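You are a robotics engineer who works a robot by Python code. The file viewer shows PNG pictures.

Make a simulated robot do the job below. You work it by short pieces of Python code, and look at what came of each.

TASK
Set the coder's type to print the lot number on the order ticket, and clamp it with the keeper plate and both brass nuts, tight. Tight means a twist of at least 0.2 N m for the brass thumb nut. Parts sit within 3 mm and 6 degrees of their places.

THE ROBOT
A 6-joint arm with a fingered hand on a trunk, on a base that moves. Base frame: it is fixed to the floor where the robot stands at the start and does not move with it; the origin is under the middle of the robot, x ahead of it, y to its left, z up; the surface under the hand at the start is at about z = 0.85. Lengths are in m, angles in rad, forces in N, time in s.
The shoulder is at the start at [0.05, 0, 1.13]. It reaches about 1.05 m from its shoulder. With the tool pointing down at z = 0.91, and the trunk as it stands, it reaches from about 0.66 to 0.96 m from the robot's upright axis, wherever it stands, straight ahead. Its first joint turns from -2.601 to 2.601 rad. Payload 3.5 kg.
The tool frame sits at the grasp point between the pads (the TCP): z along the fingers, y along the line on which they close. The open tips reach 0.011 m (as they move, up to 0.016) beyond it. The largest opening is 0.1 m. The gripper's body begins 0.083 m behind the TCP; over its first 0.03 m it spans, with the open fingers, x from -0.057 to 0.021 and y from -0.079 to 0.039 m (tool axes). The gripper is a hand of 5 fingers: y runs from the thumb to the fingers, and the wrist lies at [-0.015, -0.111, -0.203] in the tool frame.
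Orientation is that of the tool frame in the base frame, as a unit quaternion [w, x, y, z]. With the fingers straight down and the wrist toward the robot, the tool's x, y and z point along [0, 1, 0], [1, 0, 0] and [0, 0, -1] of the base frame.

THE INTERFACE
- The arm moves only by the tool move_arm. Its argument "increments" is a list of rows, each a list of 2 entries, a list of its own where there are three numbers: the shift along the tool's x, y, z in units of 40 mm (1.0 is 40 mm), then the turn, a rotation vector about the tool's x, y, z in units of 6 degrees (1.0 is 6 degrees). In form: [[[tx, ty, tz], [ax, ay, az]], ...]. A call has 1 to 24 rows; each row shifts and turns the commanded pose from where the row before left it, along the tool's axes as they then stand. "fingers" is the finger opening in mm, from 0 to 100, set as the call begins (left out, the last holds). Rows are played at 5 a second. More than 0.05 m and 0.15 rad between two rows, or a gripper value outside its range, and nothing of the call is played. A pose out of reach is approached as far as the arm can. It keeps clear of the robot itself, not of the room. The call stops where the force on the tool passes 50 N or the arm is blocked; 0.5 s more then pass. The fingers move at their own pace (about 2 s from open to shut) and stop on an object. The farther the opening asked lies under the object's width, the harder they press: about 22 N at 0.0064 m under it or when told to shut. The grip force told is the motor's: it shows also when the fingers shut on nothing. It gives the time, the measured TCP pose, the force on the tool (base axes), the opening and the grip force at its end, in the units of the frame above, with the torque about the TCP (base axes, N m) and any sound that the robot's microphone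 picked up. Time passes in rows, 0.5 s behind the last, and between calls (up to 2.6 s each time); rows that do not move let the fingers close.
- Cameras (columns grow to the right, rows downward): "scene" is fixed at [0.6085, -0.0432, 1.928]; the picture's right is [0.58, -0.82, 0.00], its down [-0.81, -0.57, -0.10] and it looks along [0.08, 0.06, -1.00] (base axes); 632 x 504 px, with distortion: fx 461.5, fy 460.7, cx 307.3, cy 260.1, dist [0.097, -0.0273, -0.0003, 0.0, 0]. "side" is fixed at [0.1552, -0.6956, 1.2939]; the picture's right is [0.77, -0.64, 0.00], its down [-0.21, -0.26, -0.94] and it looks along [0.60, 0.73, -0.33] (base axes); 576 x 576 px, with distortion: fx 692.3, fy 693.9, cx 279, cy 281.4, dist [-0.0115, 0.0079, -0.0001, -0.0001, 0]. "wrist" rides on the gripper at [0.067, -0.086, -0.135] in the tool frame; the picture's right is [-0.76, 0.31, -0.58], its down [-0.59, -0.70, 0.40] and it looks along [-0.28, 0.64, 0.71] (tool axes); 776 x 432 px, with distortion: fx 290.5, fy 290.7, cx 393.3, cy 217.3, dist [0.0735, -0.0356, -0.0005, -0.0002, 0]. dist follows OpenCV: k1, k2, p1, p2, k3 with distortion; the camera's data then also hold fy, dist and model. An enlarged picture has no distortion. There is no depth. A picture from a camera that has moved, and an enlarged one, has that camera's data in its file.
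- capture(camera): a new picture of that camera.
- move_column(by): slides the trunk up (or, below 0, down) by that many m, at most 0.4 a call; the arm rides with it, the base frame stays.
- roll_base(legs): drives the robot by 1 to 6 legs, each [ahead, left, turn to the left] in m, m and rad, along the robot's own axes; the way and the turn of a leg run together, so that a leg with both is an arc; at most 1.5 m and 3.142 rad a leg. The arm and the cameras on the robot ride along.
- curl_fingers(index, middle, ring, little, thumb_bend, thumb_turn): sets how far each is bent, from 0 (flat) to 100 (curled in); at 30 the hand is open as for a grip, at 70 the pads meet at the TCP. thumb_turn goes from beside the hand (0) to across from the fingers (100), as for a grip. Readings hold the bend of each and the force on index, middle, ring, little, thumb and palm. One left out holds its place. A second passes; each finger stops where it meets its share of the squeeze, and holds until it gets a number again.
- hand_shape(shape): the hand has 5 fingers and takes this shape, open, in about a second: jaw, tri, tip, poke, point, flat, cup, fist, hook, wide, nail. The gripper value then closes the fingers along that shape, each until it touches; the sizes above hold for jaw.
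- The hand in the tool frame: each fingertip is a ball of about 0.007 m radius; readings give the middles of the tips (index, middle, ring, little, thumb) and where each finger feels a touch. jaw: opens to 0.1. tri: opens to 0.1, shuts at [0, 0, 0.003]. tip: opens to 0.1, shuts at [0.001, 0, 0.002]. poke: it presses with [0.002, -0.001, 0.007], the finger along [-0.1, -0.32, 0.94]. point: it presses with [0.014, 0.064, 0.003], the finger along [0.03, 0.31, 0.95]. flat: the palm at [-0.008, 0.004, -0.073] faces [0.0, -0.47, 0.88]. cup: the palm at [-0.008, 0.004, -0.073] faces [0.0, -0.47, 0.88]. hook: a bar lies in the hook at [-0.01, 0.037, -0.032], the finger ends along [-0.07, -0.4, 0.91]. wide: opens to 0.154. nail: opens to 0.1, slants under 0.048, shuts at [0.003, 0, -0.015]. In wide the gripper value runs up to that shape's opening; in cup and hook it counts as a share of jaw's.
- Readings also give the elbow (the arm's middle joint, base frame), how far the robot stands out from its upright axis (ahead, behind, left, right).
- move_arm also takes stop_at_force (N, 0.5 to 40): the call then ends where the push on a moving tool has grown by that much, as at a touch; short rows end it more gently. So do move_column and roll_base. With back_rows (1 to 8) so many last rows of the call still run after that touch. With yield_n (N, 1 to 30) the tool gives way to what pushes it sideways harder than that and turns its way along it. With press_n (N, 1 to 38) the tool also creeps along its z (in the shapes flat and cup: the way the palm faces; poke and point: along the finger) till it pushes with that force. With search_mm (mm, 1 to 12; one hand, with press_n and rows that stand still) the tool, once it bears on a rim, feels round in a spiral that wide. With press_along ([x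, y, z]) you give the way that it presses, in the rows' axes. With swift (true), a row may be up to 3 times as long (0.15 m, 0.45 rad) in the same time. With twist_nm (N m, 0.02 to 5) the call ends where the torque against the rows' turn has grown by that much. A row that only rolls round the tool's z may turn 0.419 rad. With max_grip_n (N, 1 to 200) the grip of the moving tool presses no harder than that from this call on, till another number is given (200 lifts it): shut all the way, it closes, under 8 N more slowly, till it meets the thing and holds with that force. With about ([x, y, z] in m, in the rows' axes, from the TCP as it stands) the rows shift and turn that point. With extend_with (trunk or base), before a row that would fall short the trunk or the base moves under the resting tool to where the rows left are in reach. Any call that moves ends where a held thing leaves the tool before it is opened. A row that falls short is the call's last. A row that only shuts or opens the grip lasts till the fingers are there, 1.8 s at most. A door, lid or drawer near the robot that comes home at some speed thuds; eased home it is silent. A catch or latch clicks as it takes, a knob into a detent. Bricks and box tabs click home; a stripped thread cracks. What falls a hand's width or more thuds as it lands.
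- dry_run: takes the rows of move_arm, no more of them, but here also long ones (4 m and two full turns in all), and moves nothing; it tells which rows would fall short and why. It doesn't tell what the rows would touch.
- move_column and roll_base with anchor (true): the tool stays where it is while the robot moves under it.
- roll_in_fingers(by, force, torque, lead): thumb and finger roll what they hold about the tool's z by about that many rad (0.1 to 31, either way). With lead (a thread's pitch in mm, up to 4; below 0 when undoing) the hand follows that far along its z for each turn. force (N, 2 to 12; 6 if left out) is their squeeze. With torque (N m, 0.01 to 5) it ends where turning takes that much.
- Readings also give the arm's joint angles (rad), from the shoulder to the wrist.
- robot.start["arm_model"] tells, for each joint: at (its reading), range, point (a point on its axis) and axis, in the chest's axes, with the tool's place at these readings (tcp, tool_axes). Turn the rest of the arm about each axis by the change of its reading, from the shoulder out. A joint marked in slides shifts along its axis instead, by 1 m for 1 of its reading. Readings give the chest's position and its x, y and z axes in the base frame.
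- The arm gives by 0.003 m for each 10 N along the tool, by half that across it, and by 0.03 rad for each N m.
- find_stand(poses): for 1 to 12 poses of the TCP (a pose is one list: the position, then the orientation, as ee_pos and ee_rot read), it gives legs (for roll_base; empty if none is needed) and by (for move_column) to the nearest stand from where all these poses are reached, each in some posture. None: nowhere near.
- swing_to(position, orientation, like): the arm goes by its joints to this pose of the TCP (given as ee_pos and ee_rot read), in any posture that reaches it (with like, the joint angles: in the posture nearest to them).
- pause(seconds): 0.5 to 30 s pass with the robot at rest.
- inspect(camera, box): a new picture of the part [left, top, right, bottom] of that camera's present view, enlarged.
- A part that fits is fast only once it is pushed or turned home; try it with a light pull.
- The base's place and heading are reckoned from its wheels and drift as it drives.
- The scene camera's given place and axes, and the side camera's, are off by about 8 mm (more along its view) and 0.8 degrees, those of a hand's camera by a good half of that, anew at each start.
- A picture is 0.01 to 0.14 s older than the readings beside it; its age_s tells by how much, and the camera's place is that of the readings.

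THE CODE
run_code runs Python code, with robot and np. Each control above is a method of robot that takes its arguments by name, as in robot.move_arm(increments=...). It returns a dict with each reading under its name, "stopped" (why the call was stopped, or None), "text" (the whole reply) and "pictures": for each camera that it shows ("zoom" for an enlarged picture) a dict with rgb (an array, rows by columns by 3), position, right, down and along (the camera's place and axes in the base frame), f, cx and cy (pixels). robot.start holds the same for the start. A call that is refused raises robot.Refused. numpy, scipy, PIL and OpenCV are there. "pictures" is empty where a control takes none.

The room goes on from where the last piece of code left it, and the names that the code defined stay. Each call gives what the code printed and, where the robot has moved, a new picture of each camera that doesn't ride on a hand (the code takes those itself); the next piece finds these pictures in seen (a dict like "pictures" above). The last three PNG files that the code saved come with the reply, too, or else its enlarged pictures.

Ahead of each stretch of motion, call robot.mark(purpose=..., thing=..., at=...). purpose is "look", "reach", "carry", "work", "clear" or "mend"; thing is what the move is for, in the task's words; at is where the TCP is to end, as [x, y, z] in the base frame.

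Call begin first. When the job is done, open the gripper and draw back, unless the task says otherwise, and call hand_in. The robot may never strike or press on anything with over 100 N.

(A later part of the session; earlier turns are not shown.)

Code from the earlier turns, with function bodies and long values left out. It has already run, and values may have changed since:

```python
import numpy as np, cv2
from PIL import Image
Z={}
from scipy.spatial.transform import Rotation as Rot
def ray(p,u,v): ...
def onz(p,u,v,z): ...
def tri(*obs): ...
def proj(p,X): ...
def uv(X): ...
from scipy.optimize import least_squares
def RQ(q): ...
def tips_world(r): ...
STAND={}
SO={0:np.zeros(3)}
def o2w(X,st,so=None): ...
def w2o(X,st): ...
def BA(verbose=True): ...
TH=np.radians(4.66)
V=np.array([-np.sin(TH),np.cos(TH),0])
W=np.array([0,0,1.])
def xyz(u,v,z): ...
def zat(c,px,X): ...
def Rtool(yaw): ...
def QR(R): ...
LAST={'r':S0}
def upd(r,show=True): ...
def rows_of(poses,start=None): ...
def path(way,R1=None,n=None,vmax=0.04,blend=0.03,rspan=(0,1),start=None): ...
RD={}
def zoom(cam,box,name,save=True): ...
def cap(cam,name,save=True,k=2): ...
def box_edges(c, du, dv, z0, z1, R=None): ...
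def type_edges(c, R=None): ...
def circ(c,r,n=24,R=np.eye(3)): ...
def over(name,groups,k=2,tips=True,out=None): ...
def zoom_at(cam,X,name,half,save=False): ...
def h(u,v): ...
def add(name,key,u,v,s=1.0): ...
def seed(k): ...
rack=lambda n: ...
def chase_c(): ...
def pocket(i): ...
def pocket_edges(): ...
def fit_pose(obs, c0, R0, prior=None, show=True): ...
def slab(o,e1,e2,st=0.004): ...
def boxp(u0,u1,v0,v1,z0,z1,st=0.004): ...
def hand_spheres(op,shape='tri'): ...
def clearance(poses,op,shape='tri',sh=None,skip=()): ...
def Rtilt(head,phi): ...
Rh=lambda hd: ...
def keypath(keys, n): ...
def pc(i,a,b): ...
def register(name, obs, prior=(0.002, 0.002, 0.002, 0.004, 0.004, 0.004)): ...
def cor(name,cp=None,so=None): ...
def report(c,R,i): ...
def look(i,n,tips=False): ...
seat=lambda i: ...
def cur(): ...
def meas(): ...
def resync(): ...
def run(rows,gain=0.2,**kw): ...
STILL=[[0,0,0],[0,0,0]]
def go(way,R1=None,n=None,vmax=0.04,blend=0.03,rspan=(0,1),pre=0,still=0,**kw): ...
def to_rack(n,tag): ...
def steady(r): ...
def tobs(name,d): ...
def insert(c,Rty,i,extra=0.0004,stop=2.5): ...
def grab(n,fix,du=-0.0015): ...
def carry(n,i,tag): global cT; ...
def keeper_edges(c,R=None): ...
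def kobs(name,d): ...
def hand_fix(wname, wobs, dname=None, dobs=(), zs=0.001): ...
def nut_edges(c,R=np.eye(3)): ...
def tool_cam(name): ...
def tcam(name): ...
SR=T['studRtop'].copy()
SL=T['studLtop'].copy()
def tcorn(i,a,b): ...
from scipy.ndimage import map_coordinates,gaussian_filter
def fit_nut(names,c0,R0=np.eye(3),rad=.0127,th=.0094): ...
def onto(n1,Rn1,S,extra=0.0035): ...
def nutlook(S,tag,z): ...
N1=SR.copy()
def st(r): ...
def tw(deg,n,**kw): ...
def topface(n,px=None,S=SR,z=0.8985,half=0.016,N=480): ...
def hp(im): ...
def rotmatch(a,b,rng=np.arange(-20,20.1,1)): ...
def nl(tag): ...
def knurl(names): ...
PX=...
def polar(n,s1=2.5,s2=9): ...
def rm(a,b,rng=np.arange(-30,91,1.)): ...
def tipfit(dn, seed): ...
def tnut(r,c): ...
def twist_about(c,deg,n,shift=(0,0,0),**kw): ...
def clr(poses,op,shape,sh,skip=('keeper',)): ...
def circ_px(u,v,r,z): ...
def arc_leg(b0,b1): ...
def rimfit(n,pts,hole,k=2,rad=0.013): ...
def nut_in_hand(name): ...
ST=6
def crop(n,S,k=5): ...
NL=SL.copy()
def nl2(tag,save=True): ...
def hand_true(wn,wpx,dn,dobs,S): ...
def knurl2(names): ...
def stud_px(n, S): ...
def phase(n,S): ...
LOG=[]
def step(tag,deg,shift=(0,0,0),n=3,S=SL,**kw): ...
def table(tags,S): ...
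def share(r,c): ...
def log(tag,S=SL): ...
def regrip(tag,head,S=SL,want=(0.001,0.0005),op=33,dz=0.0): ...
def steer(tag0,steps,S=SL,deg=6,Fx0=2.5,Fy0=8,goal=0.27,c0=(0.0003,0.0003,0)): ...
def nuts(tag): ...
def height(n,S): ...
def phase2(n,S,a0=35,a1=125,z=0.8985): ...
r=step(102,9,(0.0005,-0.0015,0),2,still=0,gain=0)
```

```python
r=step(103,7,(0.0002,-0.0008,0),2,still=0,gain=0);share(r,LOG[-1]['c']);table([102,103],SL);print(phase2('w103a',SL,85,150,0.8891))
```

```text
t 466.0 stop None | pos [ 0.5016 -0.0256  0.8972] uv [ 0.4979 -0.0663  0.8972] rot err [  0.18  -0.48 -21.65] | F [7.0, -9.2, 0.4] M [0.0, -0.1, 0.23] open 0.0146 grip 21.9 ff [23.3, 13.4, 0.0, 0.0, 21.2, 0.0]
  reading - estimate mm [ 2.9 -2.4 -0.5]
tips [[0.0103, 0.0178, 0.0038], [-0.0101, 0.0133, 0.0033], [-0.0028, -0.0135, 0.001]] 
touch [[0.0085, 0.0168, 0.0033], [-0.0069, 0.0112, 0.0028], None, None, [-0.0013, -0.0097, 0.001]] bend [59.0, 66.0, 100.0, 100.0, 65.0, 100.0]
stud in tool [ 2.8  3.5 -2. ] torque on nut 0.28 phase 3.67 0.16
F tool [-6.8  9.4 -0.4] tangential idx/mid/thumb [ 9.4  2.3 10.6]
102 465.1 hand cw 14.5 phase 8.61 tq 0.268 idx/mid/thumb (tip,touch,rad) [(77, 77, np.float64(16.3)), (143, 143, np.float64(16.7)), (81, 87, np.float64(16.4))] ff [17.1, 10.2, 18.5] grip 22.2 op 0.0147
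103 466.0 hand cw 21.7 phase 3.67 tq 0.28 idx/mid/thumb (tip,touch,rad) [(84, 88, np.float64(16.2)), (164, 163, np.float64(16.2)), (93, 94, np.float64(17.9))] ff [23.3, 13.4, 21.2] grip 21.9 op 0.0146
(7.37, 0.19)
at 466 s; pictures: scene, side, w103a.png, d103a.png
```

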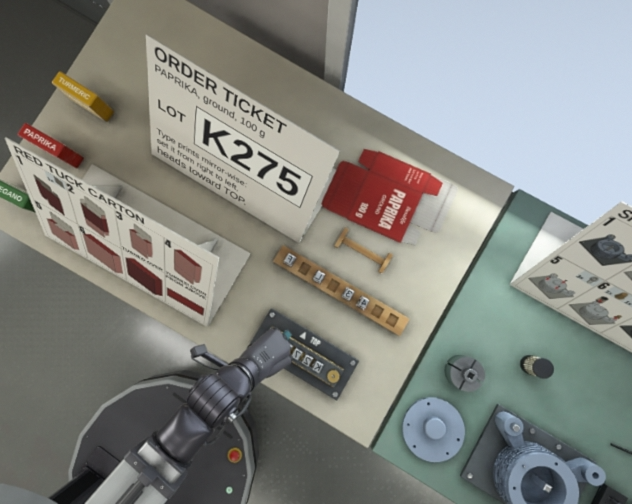

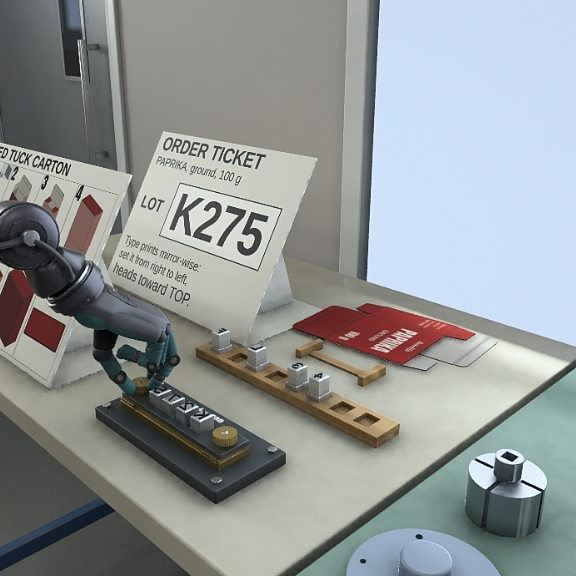

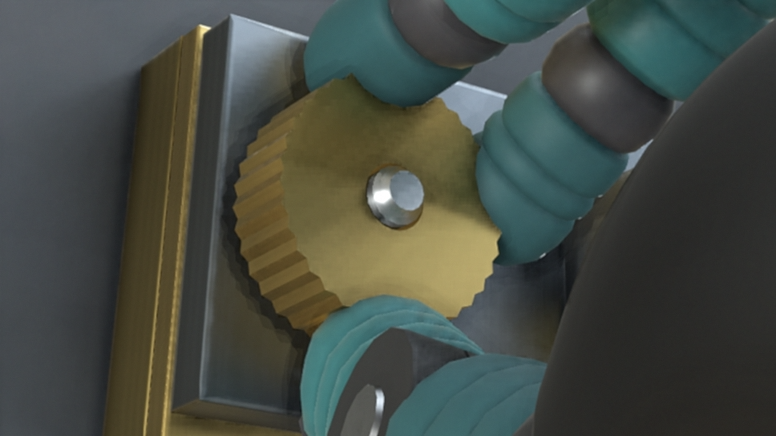

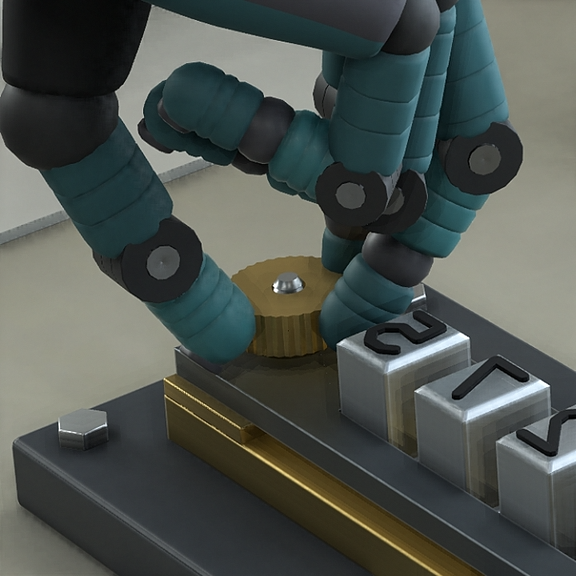

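```python
print(uv(N1),uv(NL),SO[ST],PX.keys())
ks=[k for k in RD if k.startswith('w') and k.endswith('a') and k[1:-1].isdigit()]
for k in ks:
    r=RD[k]
    if 40<=int(k[1:-1])<=77:
        R=RQ(r['ee_rot']);hd=np.degrees(Rot.from_matrix(R@Rtool(TH).T).as_rotvec()[2])
        print(k,STAND[k],r['time_s'],round(hd,1),uv(r['ee_pos']),r['shape'],r['opening'],r['wrist_torque'][2],(R.T@np.array(r['ft_force'])).round(1))
```

```text
[ 0.4952 -0.218   0.8985] [ 0.4953 -0.0625  0.8986] [-0.0062 -0.0006  0.0042] dict_keys(['w47a', 'w48a', 'w49a', 'w50a', 'w51a', 'w52a', 'w53a', 'w54a', 'w55a', 'w56a'])
w40a 3 168.3 -0.2 [ 0.4942 -0.2208  0.9001] tip 0.0319 0.02 [ 0.2 -0.5 -0.9]
w41a 3 235.2 -130.2 [ 0.4802 -0.2191  0.8992] tip 0.0347 0.04 [-2.6 -1.6  0.3]
w42a 3 241.3 -0.2 [ 0.4917 -0.218   0.9324] tri 0.0975 0.02 [ 0.2 -0.4 -0.4]
w43a 3 243.3 20.2 [ 0.4952 -0.2225  0.8961] tri 0.0385 0.01 [ 0.6 -0.3 -0.6]
w44a 3 246.0 20.0 [ 0.4932 -0.2177  0.8983] tri 0.0186 0.01 [ 2.1 -2.9 -0.6]
w46a 3 253.4 -27.8 [ 0.4998 -0.2173  0.9119] tri 0.0001 0.02 [-0.3  0.   0.7]
w47a 3 256.4 14.0 [ 0.4944 -0.2194  0.9022] tri 0.0427 -0.01 [-0.5  0.8  0.8]
w48a 3 259.1 14.0 [ 0.495  -0.2195  0.8984] tri 0.0179 0.03 [ 0.2 -1.5 -0.3]
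w49a 3 260.4 6.1 [ 0.4951 -0.2197  0.8985] tri 0.0155 0.11 [-2.9 -0.9  0.3]
w50a 3 261.3 -2.7 [ 0.4953 -0.2214  0.8968] tri 0.0149 0.13 [-2.6 -0.8 -0.1]
w51a 3 262.8 -13.4 [ 0.4945 -0.2182  0.8979] tri 0.0143 0.22 [-4.2 -2.3  1.3]
w52a 3 263.8 -20.5 [ 0.4943 -0.2182  0.8979] tri 0.0146 0.22 [-0.5 -2.9 -0.6]
w53a 3 264.9 -29.6 [ 0.494  -0.2187  0.8979] tri 0.0148 0.22 [-1.2 -2.1  0.7]
w54a 3 266.0 -41.8 [ 0.4953 -0.2187  0.8987] tri 0.0157 0.18 [ 3.4 -0.7 -0.2]
w55a 3 270.4 16.1 [ 0.4923 -0.2211  0.8971] tri 0.0391 0.02 [-0.4 -1.1 -1.1]
w56a 3 274.2 -4.3 [ 0.4929 -0.2168  0.8972] tri 0.018 0.31 [ 2.3 -0.6  0.1]
w57a 3 275.2 -4.3 [ 0.4969 -0.2134  0.8964] tri 0.0154 0.06 [11.   9.5  2.3]
w58a 3 280.0 13.4 [ 0.4913 -0.2242  0.8993] tri 0.0379 0.0 [ 0.5  0.4 -0.2]
w59a 3 280.7 13.3 [ 0.4924 -0.218   0.9001] tri 0.0379 -0.01 [0.1 0.4 0.7]
w60a 3 283.7 13.3 [ 0.4939 -0.2202  0.8991] tri 0.0153 -0.01 [0.4 1.1 0.1]
w61a 3 284.9 0.6 [ 0.4915 -0.22    0.8993] tri 0.0133 0.14 [ 3.5  5.7 -0.1]
w62a 3 285.9 -6.6 [ 0.4908 -0.2199  0.8983] tri 0.013 0.19 [-0.9  7.3 -0.3]
w63a 3 286.9 -15.7 [ 0.4887 -0.2203  0.8969] tri 0.0149 0.19 [-5.1 10.7  0.7]
w64a 3 288.4 -29.6 [ 0.4903 -0.2151  0.8977] tri 0.0151 0.17 [ 8.9 12.1  0.4]
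w67a 5 303.0 -106.6 [0.921  0.3346 1.1902] tri 0.048 -0.02 [ 0.   0.1 -0.4]
w68a 5 307.4 -113.7 [0.9573 0.161  0.8946] tip 0.0377 -0.02 [ 0.1 -0.6  0.3]
w69a 5 309.1 -113.7 [0.9563 0.1638 0.8631] tip 0.0377 0.01 [ 0.4  0.1 -0.2]
w70a 5 310.6 -113.7 [0.9558 0.1626 0.8622] tip 0.0259 0.02 [-0.8 -0.1 -0.1]
w71a 5 314.4 -113.7 [0.9414 0.3097 1.1889] tip 0.0201 -0.02 [-0.2 -1.2  1.1]
w72a 6 323.5 -42.7 [ 0.5869 -0.038   1.1889] tip 0.0189 0.04 [-0.   0.6 -0.1]
w73a 6 326.7 -0.5 [ 0.5062 -0.063   0.9208] tip 0.0187 0.0 [ 0.2 -0.2  0.5]
w74a 6 328.6 -0.2 [ 0.5027 -0.0658  0.9017] tip 0.0188 -0.03 [-0.   0.4  0.3]
w75a 6 399.6 -67.1 [ 0.499  -0.0693  0.8995] tip 0.0301 0.01 [-0.4 -1.8  0. ]
w76a 6 405.9 24.2 [ 0.5026 -0.0659  0.9023] tri 0.0397 0.0 [ 0.1 -0.1  0.4]
w77a 6 409.0 24.3 [ 0.5016 -0.0663  0.898 ] tri 0.0148 0.08 [ 1.3  3.4 -0. ]
at 466 s; pictures: none, as the robot has not moved
```

```python
r=LAST['r'];c=LOG[-1]['c'];p,R=cur();F=R.T@np.array(r['ft_force'])
cc=c+F*0.00022*np.array([-1,1,0]);cc=c+F*0.00022;cc[2]=0;print(cc)
axis=p+R@cc
P=[(axis-R@(cc*.55),R),(axis-R@(cc*.2),R),(axis-R@(cc*.1)+W*0.002,R),(axis+W*0.008,R),(axis+W*0.016,R)]
robot.mark(purpose='clear',thing='left brass thumb nut',at=[float(x) for x in P[-1][0]])
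r=run(rows_of(P),fingers=38,gain=0);nl2(104)
print(phase('w104a',SL),phase2('w104a',SL,85,150,0.8891),height('d104a',SL))
```

```text
[0.0013 0.0056 0.    ]
t 467.5 stop None | pos [ 0.5036 -0.0242  0.9139] uv [ 0.5    -0.065   0.9139] rot err [  0.33  -0.15 -22.07] | F [0.1, -0.1, -0.2] M [0.0, 0.03, -0.01] open 0.0401 grip 0.1 ff [0.0, 0.0, 0.0, 0.0, 0.0, 0.1]
  reading - estimate mm [-0.6 -0.3  0.2]
(3.8, 0.18, (np.float64(410.5), np.float64(200.52))) (4.9, 0.2) [-1.639, (-1.63, 120)]
at 467 s; pictures: scene, side, w104a.png, d104a.png
```

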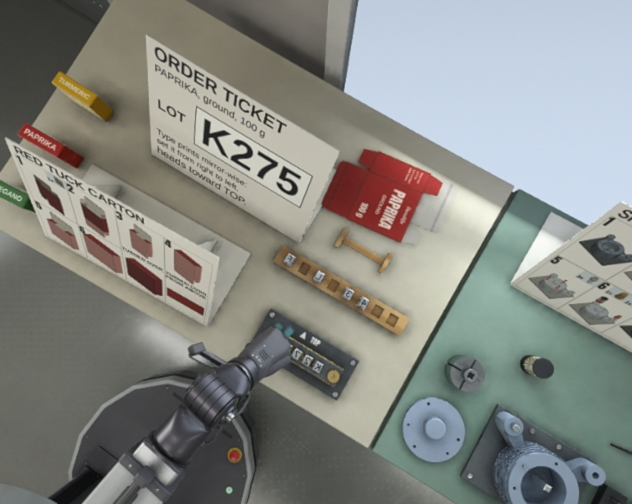

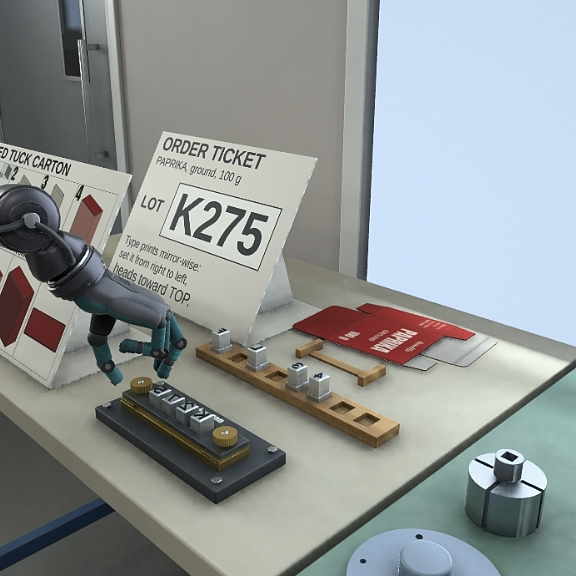

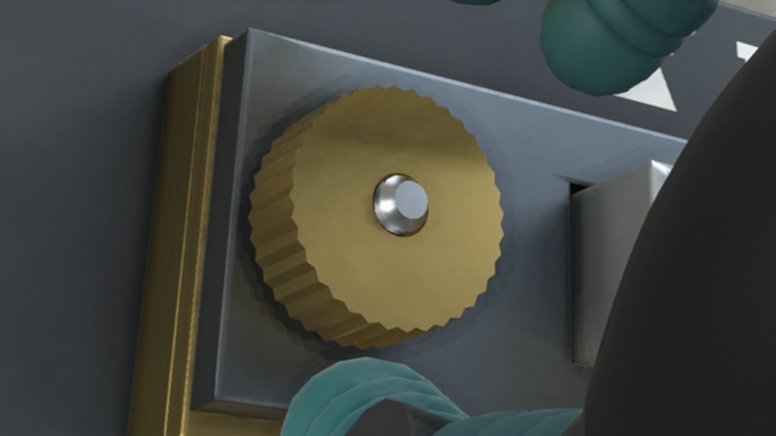

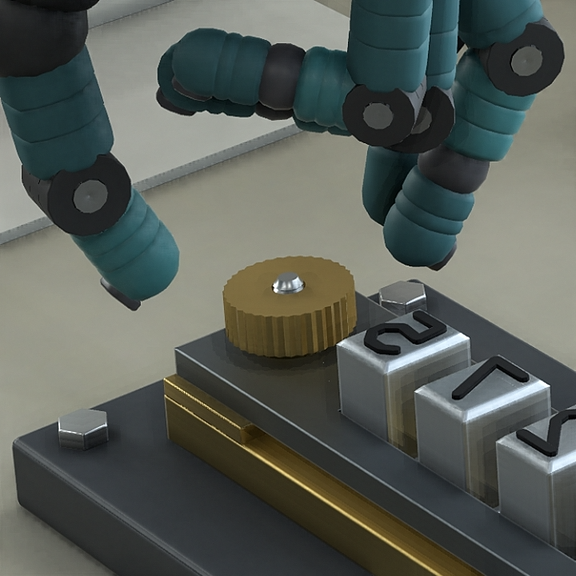

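```python
try: print(knurl2(['d94a','d97a','d98a','d104a']))
except Exception as e: print(e)
off=np.array([0.0072,-0.004,-0.0008])
gR=xyz(0.4952+0.0072-0.0013,-0.218-0.004-0.0008,0.8980)
print(uv(gR),uv(w2o(SR,ST)),uv(w2o(SL,ST)))
p,R=cur()
keys=[(p,-22,0),(p+W*0.016+V*-0.012,-19,0),((p+gR)/2*[1,1,0]+W*0.938,-4,0),(gR*[1,1,0]+W*0.930+V*0.012,12,0),(gR*[1,1,0]+W*0.912,15,0)]
P=keypath(keys,13);rows=rows_of(P)
print(np.round([np.r_[np.array(a)*40,np.array(b)*6] for a,b in rows],1))
print(robot.dry_run(increments=rows)['text'])
shw=o2w(np.array(LAST['r']['chest position'])+np.array([0.05,0,0]),ST)
print(clr([(o2w(q,ST),Q) for q,Q in P],0.038,'tri',shw))
```

```text
None
[ 0.5011 -0.2228  0.898 ] [ 0.5004 -0.2206  0.9005] [ 0.5011 -0.065   0.9005]
[[ -4.1   1.7  -7.7   0.3   0.2  -1.2]
 [ -9.2   3.5  -9.    0.    0.   -2.4]
 [-13.2   4.5  -3.3   0.    0.   -3.2]
 [-14.7   4.1  -2.3   0.    0.   -3.4]
 [-15.4   3.3  -1.4   0.    0.   -3.4]
 [-15.2   2.3  -0.6   0.    0.   -3.4]
 [-14.6   1.3   0.1   0.    0.   -3.4]
 [-14.8   0.5   0.7   0.    0.   -3.5]
 [-14.6  -0.4   1.5   0.    0.   -3.5]
 [-13.8  -1.2   2.2   0.    0.   -3.3]
 [-12.5  -1.9   3.1   0.    0.   -3.1]
 [ -8.8  -1.8  10.3   0.    0.   -2.2]
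 [ -4.   -1.    8.    0.    0.   -1. ]]
every row is in reach
fingertips at the last pose, as now bent (base frame): [[0.539, -0.165, 0.907], [0.546, -0.181, 0.908], [0.509, -0.209, 0.956], [0.514, -0.219, 0.963], [0.492, -0.191, 0.908]]
({'chase': (0.019, 12, [0.0, -0.027, 0.004]), 'studs': (0.016, 12, [0.0, -0.027, 0.004])}, 0.58)
at 467 s; pictures: scene, side, knurl.png
```

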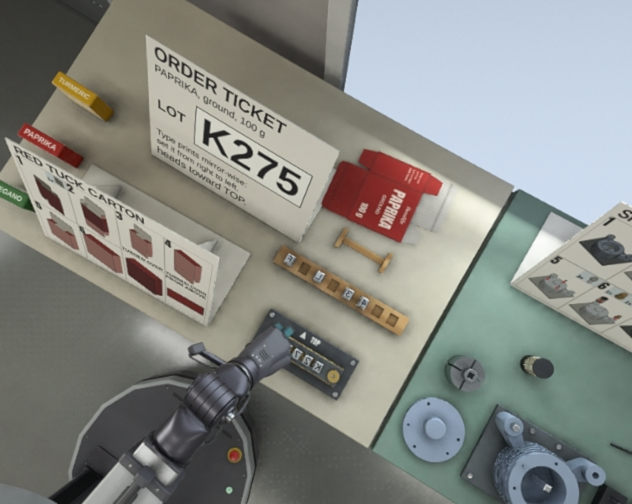

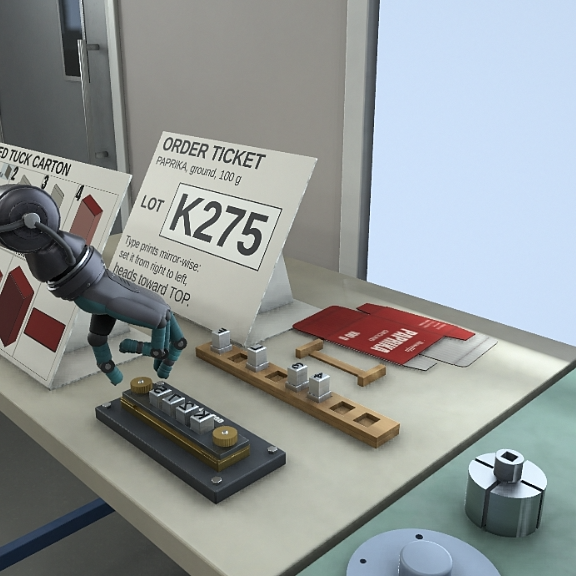

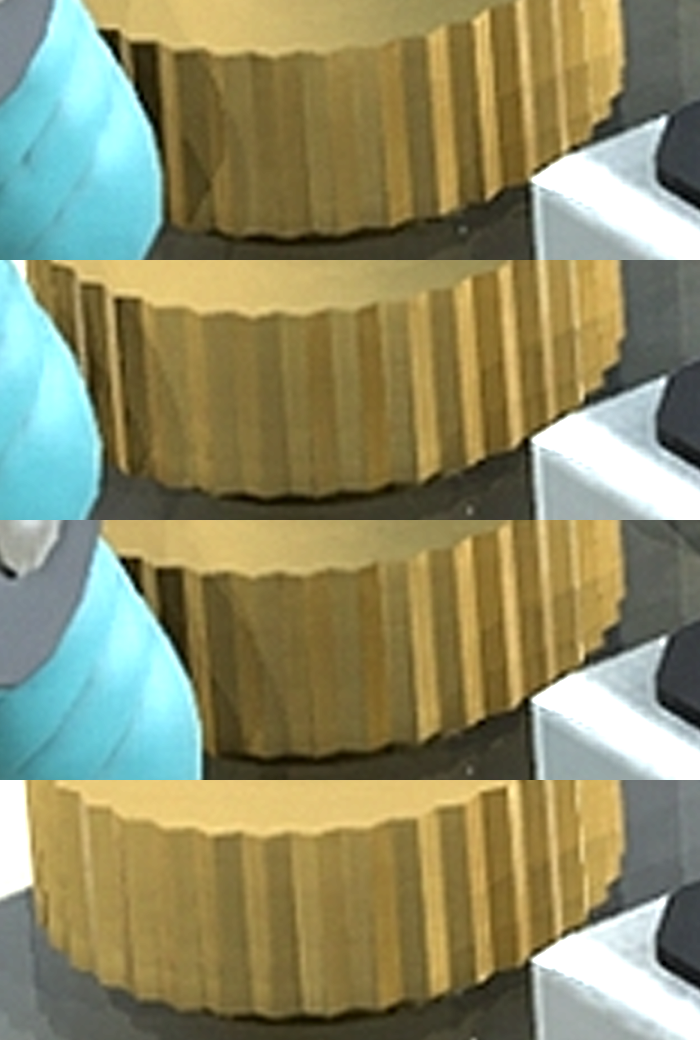

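```python
robot.mark(purpose='reach',thing='right brass thumb nut',at=[float(x) for x in gR])
r=run(rows,gain=0);nl(105)
px=stud_px('w105a',SR);print(px)
c=onz(tcam('w105a'),*px,0.9135-0.9005);print('stud in tool',(1000*c).round(1),r['fingertips'])
```

```text
t 470.6 stop None | pos [ 0.5168 -0.1835  0.9107] uv [ 0.5002 -0.2249  0.9107] rot err [ 0.16  0.01 15.04] | F [0.2, 0.3, 0.1] M [-0.01, 0.03, -0.02] open 0.0407 grip 0.1 ff [0.1, 0.0, 0.0, 0.1, 0.1, 0.1]
  reading - estimate mm [-0.9 -2.1 -1.3]
(np.float64(410.5), np.float64(239.08))
stud in tool [ 1.4  2.5 13. ] [[0.0089, 0.027, 0.0029], [-0.0091, 0.0271, 0.003], [-0.0244, -0.0158, -0.0417], [-0.0324, -0.0156, -0.049], [0.0001, -0.0273, 0.0027]]
at 471 s; pictures: scene, side, w105a.png, d105a.png
```

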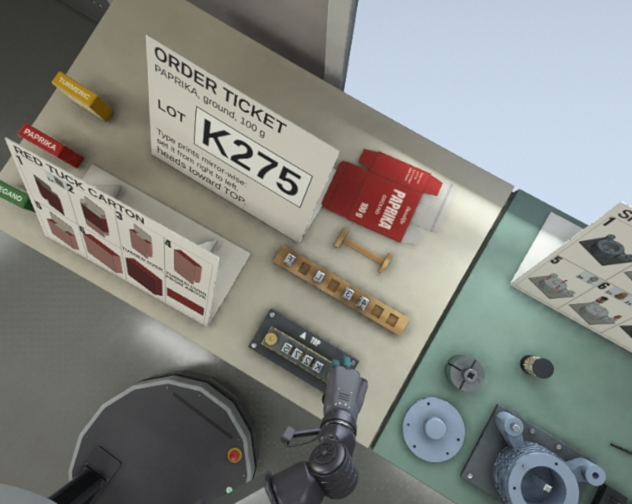

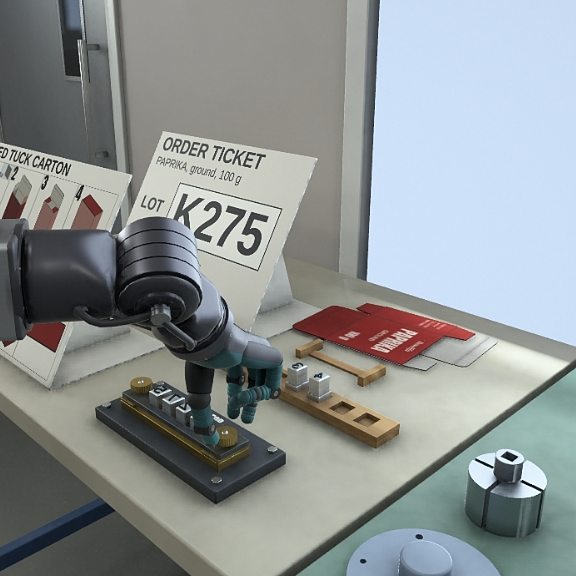

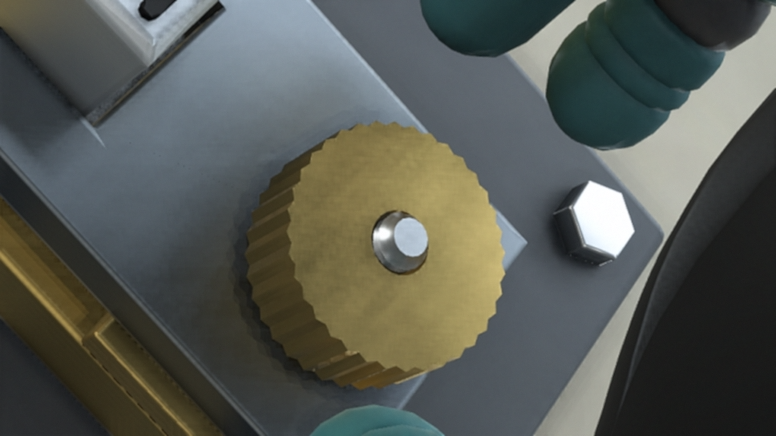

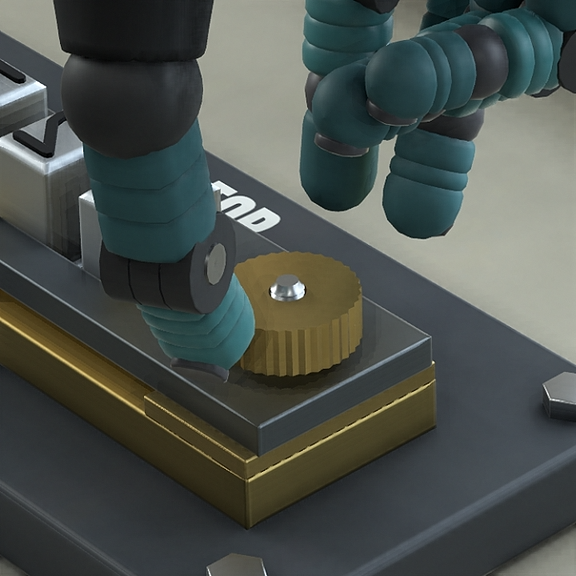

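```python
Image.fromarray(Z['d105a']['rgb'][100:400,180:500]).resize((1280,1200),Image.LANCZOS).save('crop.png')
c=hand_true('w105a',np.array(stud_px('w105a',SR)),'d105a',[([-0.0091,0.0270,0.0035],(421.5,202)),([0.0089,0.0270,0.0035],(337,175))],SR)
print(phase('w105a',SR),phase2('w105a',SR,85,150,0.8891))
```

```text
w105a TCP uv [ 0.495  -0.2207  0.9103] stud in tool [2.57 0.94 9.82] [ 1.9 -1.   2.  -2.1  2.3 -1.8]
(6.97, 0.17, (np.float64(410.5), np.float64(239.08))) (8.53, 0.14)
at 471 s; pictures: crop.png
```

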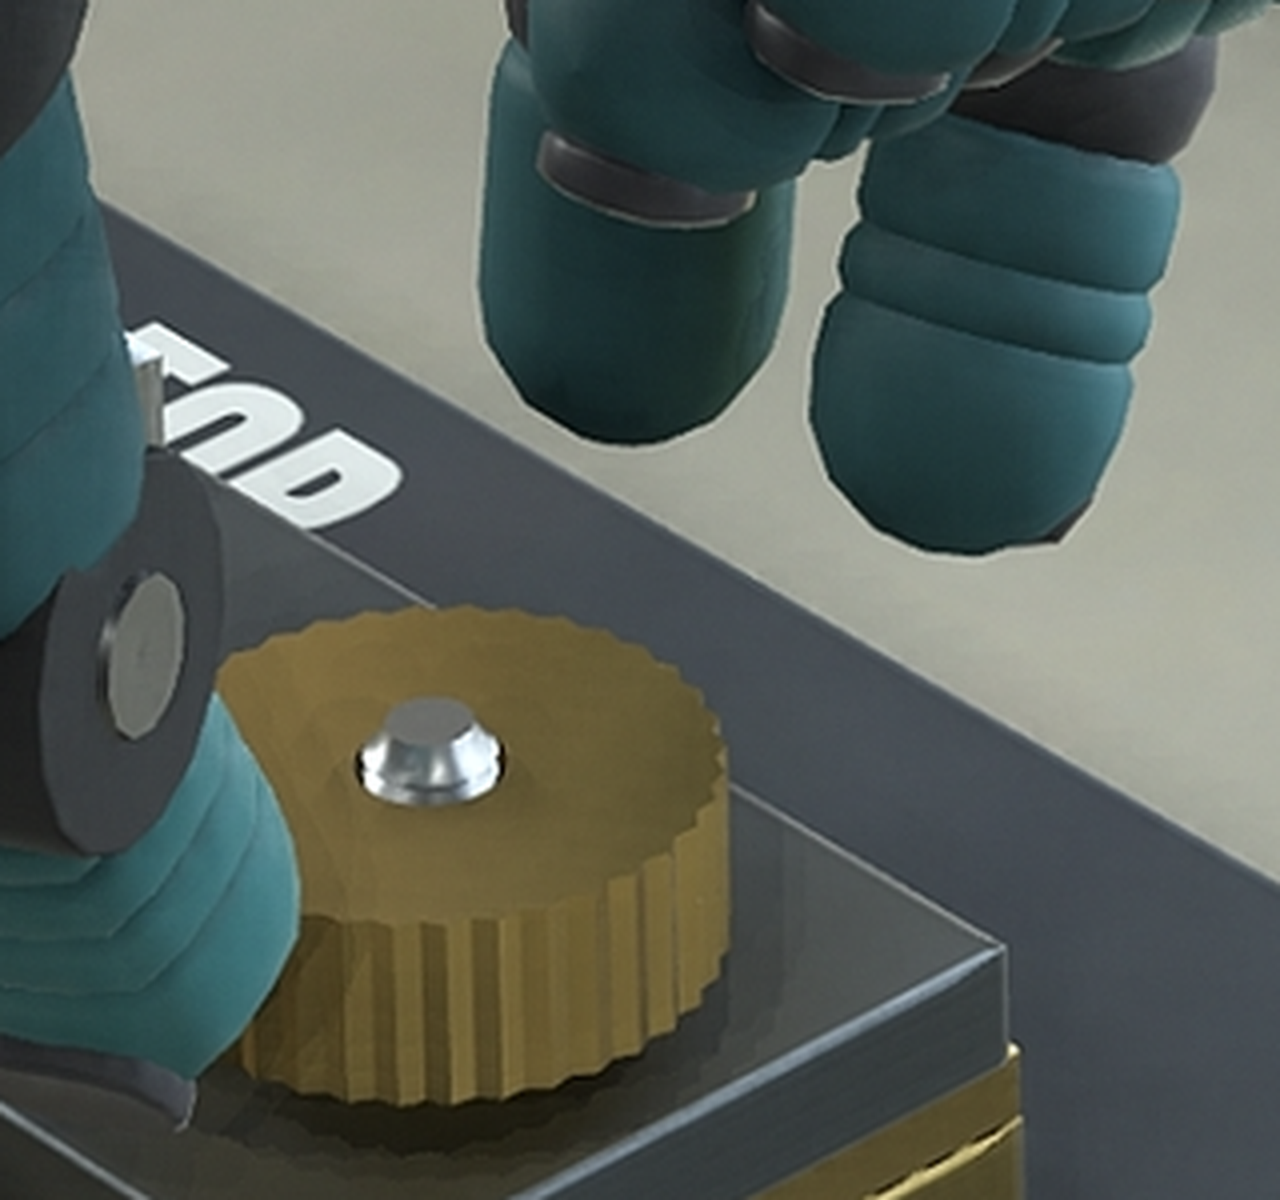

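```python
c=hand_true('w105a',np.array(stud_px('w105a',SR)),'d105a',[([-0.0091,0.0270,0.0035],(422,199.5)),([0.0089,0.0270,0.0035],(339,172.3))],SR)
t=c-np.array([0.0007,0.0012,-0.0019]);print(t)
rows=[[list(map(float,t*np.array([a,a,b])/0.04)),[0,0,0]] for a,b in((.4,.25),(.35,.35),(.2,.28),(.05,.12))]+[STILL]
r=run(rows,fingers=34,gain=0);nl(106);log(106,SR);print(r['fingertips'])
```

```text
w105a TCP uv [ 0.4949 -0.2207  0.9105] stud in tool [ 2.54  0.97 10.06] [ 1.  -0.5  1.4 -1.2  0.7 -0.8]
[ 0.0018 -0.0002  0.012 ]
t 472.0 stop None | pos [ 0.5168 -0.1815  0.9   ] uv [ 0.5003 -0.2229  0.9   ] rot err [ 0.24  0.09 14.88] | F [-1.1, 0.2, -0.5] M [-0.04, -0.02, 0.04] open 0.0343 grip 0.2 ff [0.1, 0.0, 0.1, 0.1, 0.0, 0.0]
  reading - estimate mm [-0.1 -1.8 -0. ]
stud in tool [ 0.9  0.6 -2. ] torque on nut 0.039 phase 6.06 0.17
[[0.0089, 0.024, 0.0036], [-0.0093, 0.0236, 0.0042], [-0.0242, -0.0176, -0.0407], [-0.0332, -0.0155, -0.0482], [0.0001, -0.025, 0.0029]]
at 472 s; pictures: scene, side, w106a.png, d106a.png
```

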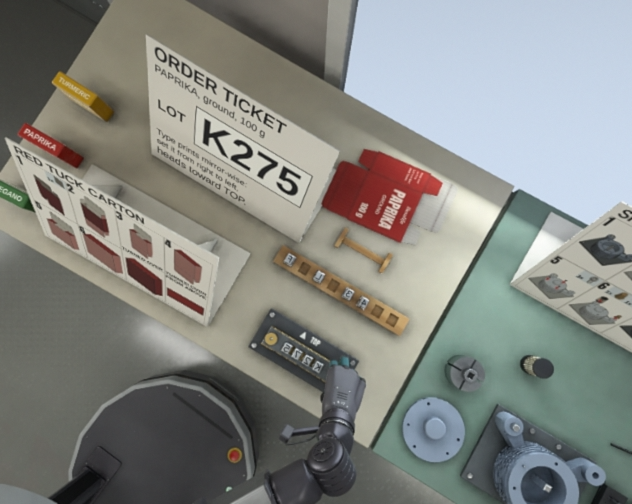

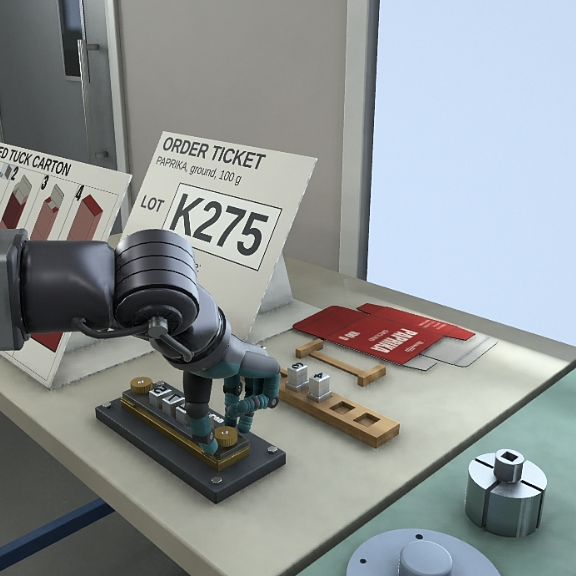

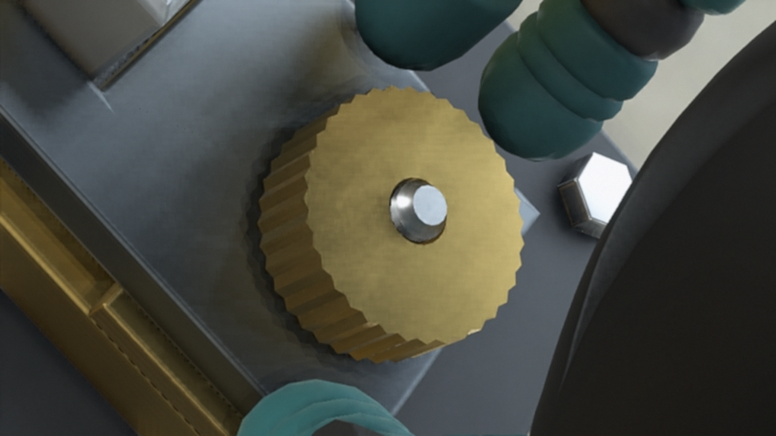

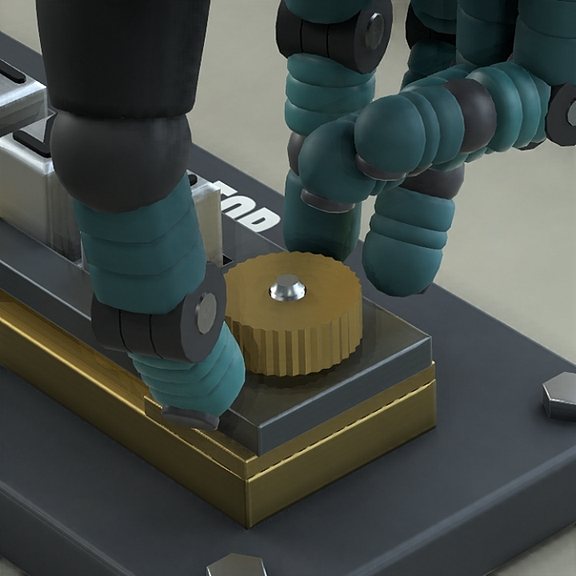

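```python
c=hand_true('w106a',np.array(stud_px('w106a',SR)),'d106a',[([-0.0091,0.0239,0.004],(402,257.5))],SR)
```

```text
w106a TCP uv [ 0.4936 -0.2185  0.9001] stud in tool [ 0.1   1.65 -0.33] [ 0.1 -0.   0.2 -0.2]
at 472 s; pictures: none, as the robot has not moved
```

```python
t=c-np.array([0.0006,0.0012,-0.0018]);print(t)
r=run([[list(map(float,t/0.04)),[0,0,0]]],gain=0);nl(107);log(107,SR);print(r['fingertips'])
def midtip(dn,guess,rad):
    # centre of the middle fingertip from its lower-left outline against the lighter or greyer ground
    im=Z[dn]['rgb'].astype(np.float32);g=(im[...,1]-im[...,0])/(im.sum(2)+15)
    pts=[]
    for a in np.radians(np.arange(-10,181,6)):
        rr=np.arange(rad-12,rad+12,.25);s=map_coordinates(gaussian_filter(g,.8),[guess[1]+rr*np.sin(a),guess[0]+rr*np.cos(a)],order=1)
        j=np.argmin(np.gradient(s));pts.append((guess[0]+rr[j]*np.cos(a),guess[1]+rr[j]*np.sin(a)))
    pts=np.array(pts);s=least_squares(lambda q:np.linalg.norm(pts-q,axis=1)-rad,guess,loss='cauchy',f_scale=1.)
    return s.x
for dn,gs in(('d106a',(402,257.5)),('d107a',(402,264))): print(dn,midtip(dn,np.array(gs),39))
```

```text
[-0.0005  0.0005  0.0015]
t 472.4 stop None | pos [ 0.5167 -0.1813  0.8987] uv [ 0.5003 -0.2227  0.8987] rot err [ 0.24  0.09 14.88] | F [-0.1, -0.9, 0.4] M [0.01, -0.06, 0.0] open 0.0345 grip 0.1 ff [0.0, 0.1, 0.0, 0.1, 0.0, 0.0]
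  reading - estimate mm [-0.7 -1.2  0.1]
stud in tool [ 1.   0.5 -2. ] torque on nut -0.0 phase 6.25 0.17
[[0.0089, 0.024, 0.0036], [-0.0093, 0.0236, 0.0042], [-0.0236, -0.0161, -0.0412], [-0.0332, -0.0155, -0.0482], [0.0001, -0.025, 0.0029]]
d106a [400.6227 256.974 ]
d107a [405.1154 259.8358]
at 472 s; pictures: scene, side, w107a.png, d107a.png
```

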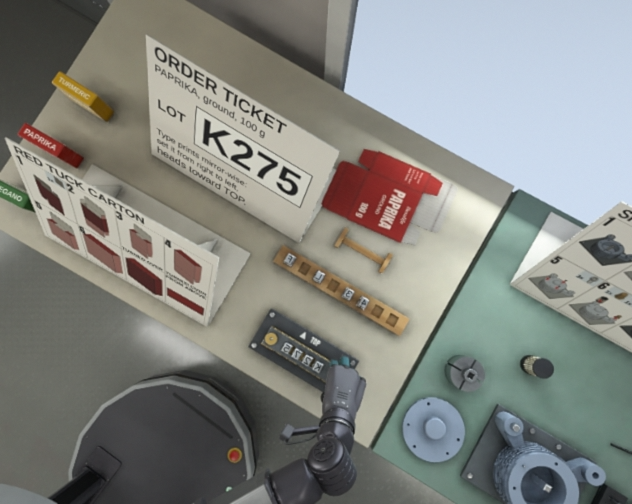

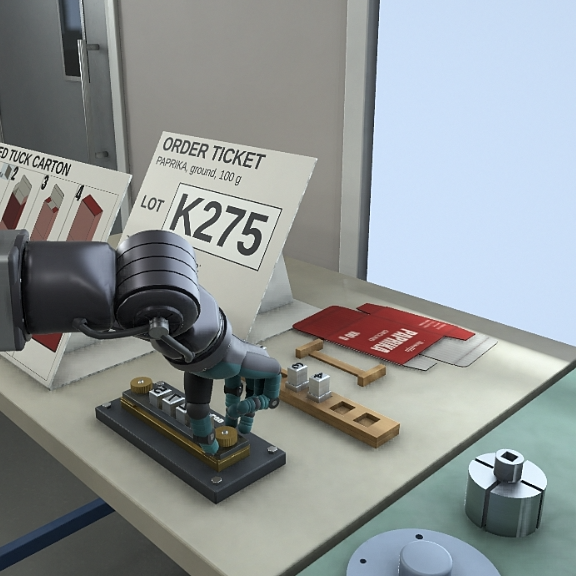

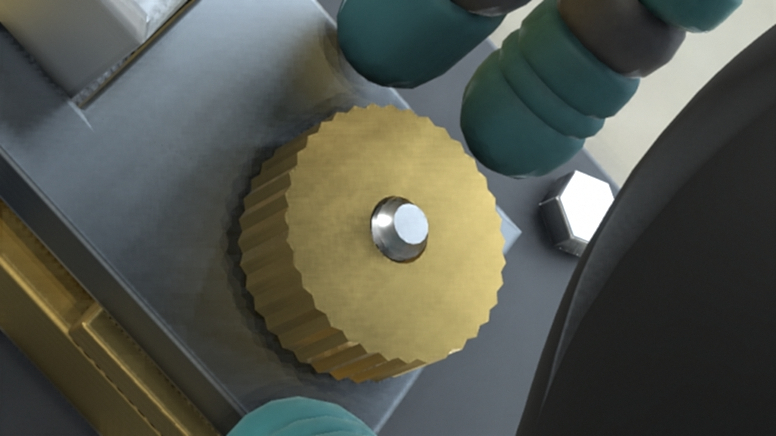

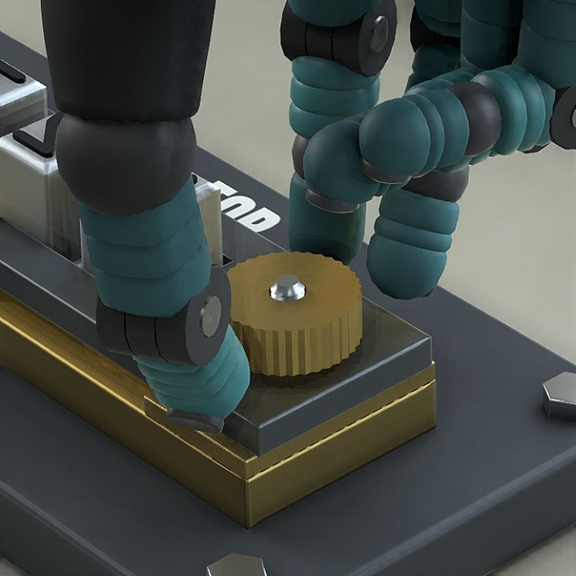

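```python
for n,gs,S,rad in(('98',(394,264),SL,36),('106',(402,257.5),SR,39),('107',(405,261),SR,39)):
    m=midtip(f'd{n}a',np.array(gs,float),rad);print(m)
    hand_true(f'w{n}a',np.array(stud_px(f'w{n}a',S)),f'd{n}a',[([-0.0091,0.0239,0.004],m)],S)
```

```text
[393.3665 261.6985]
w98a TCP uv [ 0.494  -0.0636  0.8991] stud in tool [ 0.56  1.6  -1.45] [-0.2  0.1 -0.5  0.5]
[400.6227 256.974 ]
w106a TCP uv [ 0.4934 -0.2185  0.9004] stud in tool [-0.01  1.81 -0.1 ] [ 0.2 -0.1  0.4 -0.4]
[405.1308 259.7304]
w107a TCP uv [ 0.4942 -0.2187  0.8996] stud in tool [ 0.47  1.14 -0.91] [ 0.1 -0.1  0.3 -0.3]
at 472 s; pictures: none, as the robot has not moved
```

```python
robot.mark(purpose='work',thing='right brass thumb nut',at=[float(x) for x in cur()[0]])
r=run([[[0,-0.0003/0.04,0.0005/0.04],[0,0,0]]]+[STILL]*6,fingers=0,gain=0);st(r);nl(108);log(108,SR);share(r,LOG[-1]['c']);table([108],SR);print(phase2('w108a',SR,85,150,0.8891))
```

```text
t 474.8 stop None | pos [ 0.5172 -0.1814  0.8999] uv [ 0.5008 -0.2228  0.8999] rot err [ 0.24  0.09 14.88] | F [2.2, 1.1, 0.9] M [0.05, -0.02, -0.04] open 0.0139 grip 22.0 ff [14.7, 9.9, 0.1, 0.1, 21.2, 0.1]
  reading - estimate mm [ 0.1 -1.3  1.8]
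tips [[0.0088, 0.0156, 0.0042], [-0.0096, 0.0137, 0.0029], [0.0005, -0.0169, 0.002]] 
touch [[0.0073, 0.0106, 0.0041], [-0.0062, 0.0108, 0.0025], None, None, [-0.0002, -0.0122, 0.0023]] bend [62.0, 65.0, 100.0, 100.0, 62.0, 100.0]
stud in tool [ 0.2  0.2 -2. ] torque on nut -0.04 phase 6.2 0.17
F tool [ 0.3  2.4 -0.9] tangential idx/mid/thumb [-3.9  1.5 -0.8]
108 474.8 hand cw -14.9 phase 6.2 tq -0.04 idx/mid/thumb (tip,touch,rad) [(46, 41, np.float64(17.7)), (111, 106, np.float64(16.7)), (76, 73, np.float64(17.1))] ff [14.7, 9.9, 21.2] grip 22.0 op 0.0139
(9.84, 0.09)
at 475 s; pictures: scene, side, w108a.png, d108a.png
```

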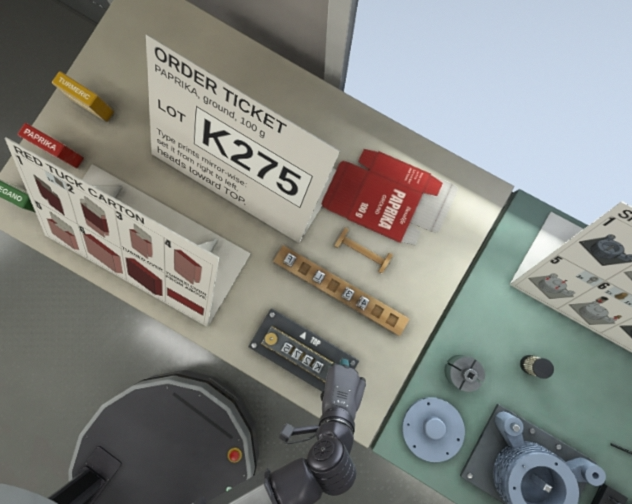

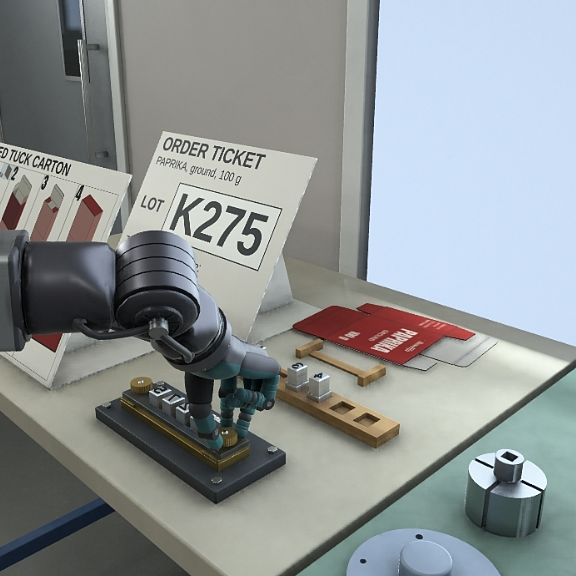

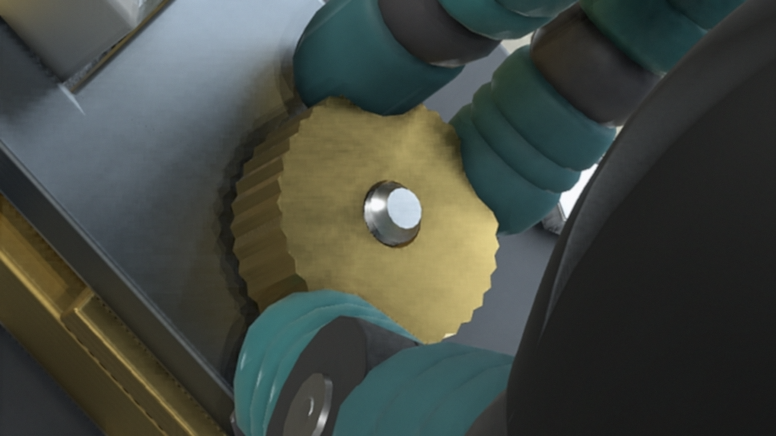

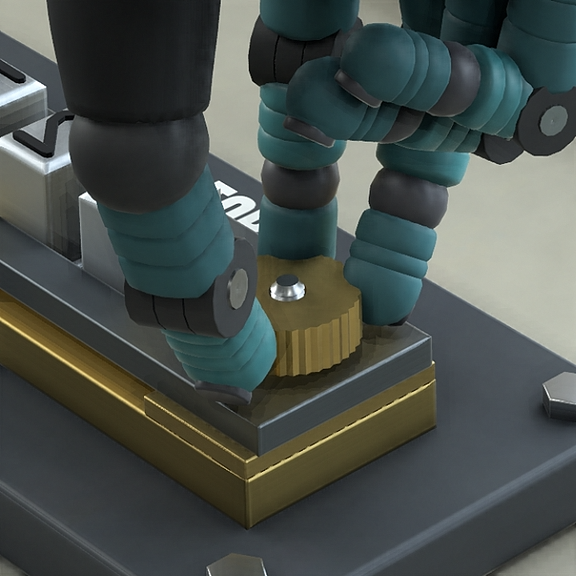

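```python
def step1(tag,deg,shift,n):
    r=twist_about(LOG[-1]['c'],deg,n,shift,still=0,gain=0);st(r);nl(tag);log(tag,SR);share(r,LOG[-1]['c']);table([LOG[-2]['tag'],tag],SR);print(phase2(f'w{tag}a',SR,85,150,0.8891));return r
r=step1(109,16,(0.0004,-0.0019,0),4)
```

```text
t 476.0 stop None | pos [ 0.516  -0.1792  0.8989] uv [ 0.4997 -0.2205  0.8989] rot err [ 0.5  -0.3  -0.93] | F [4.0, 2.8, 0.7] M [0.0, -0.05, 0.13] open 0.013 grip 21.5 ff [13.7, 11.8, 0.0, 0.1, 19.5, 0.1]
  reading - estimate mm [1.  0.9 0.8]
tips [[0.0101, 0.0138, 0.0041], [-0.0106, 0.0154, 0.004], [-0.0037, -0.0162, 0.0029]] 
touch [[0.0073, 0.011, 0.0033], [-0.0078, 0.0126, 0.0043], None, None, [-0.0029, -0.011, 0.002]] bend [64.0, 63.0, 100.0, 100.0, 65.0, 100.0]
stud in tool [-1.1  0.7 -2. ] torque on nut 0.124 phase 7.06 0.18
F tool [ 2.5  4.2 -0.7] tangential idx/mid/thumb [1.  6.1 2.8]
108 474.8 hand cw -14.9 phase 6.2 tq -0.04 idx/mid/thumb (tip,touch,rad) [(46, 41, np.float64(17.7)), (111, 106, np.float64(16.7)), (76, 73, np.float64(17.1))] ff [14.7, 9.9, 21.2] grip 22.0 op 0.0139
109 476.0 hand cw 0.9 phase 7.06 tq 0.124 idx/mid/thumb (tip,touch,rad) [(51, 52, np.float64(17.2)), (124, 120, np.float64(17.5)), (82, 82, np.float64(17.1))] ff [13.7, 11.8, 19.5] grip 21.5 op 0.013
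(7.84, 0.23)
at 476 s; pictures: scene, side, w109a.png, d109a.png
```

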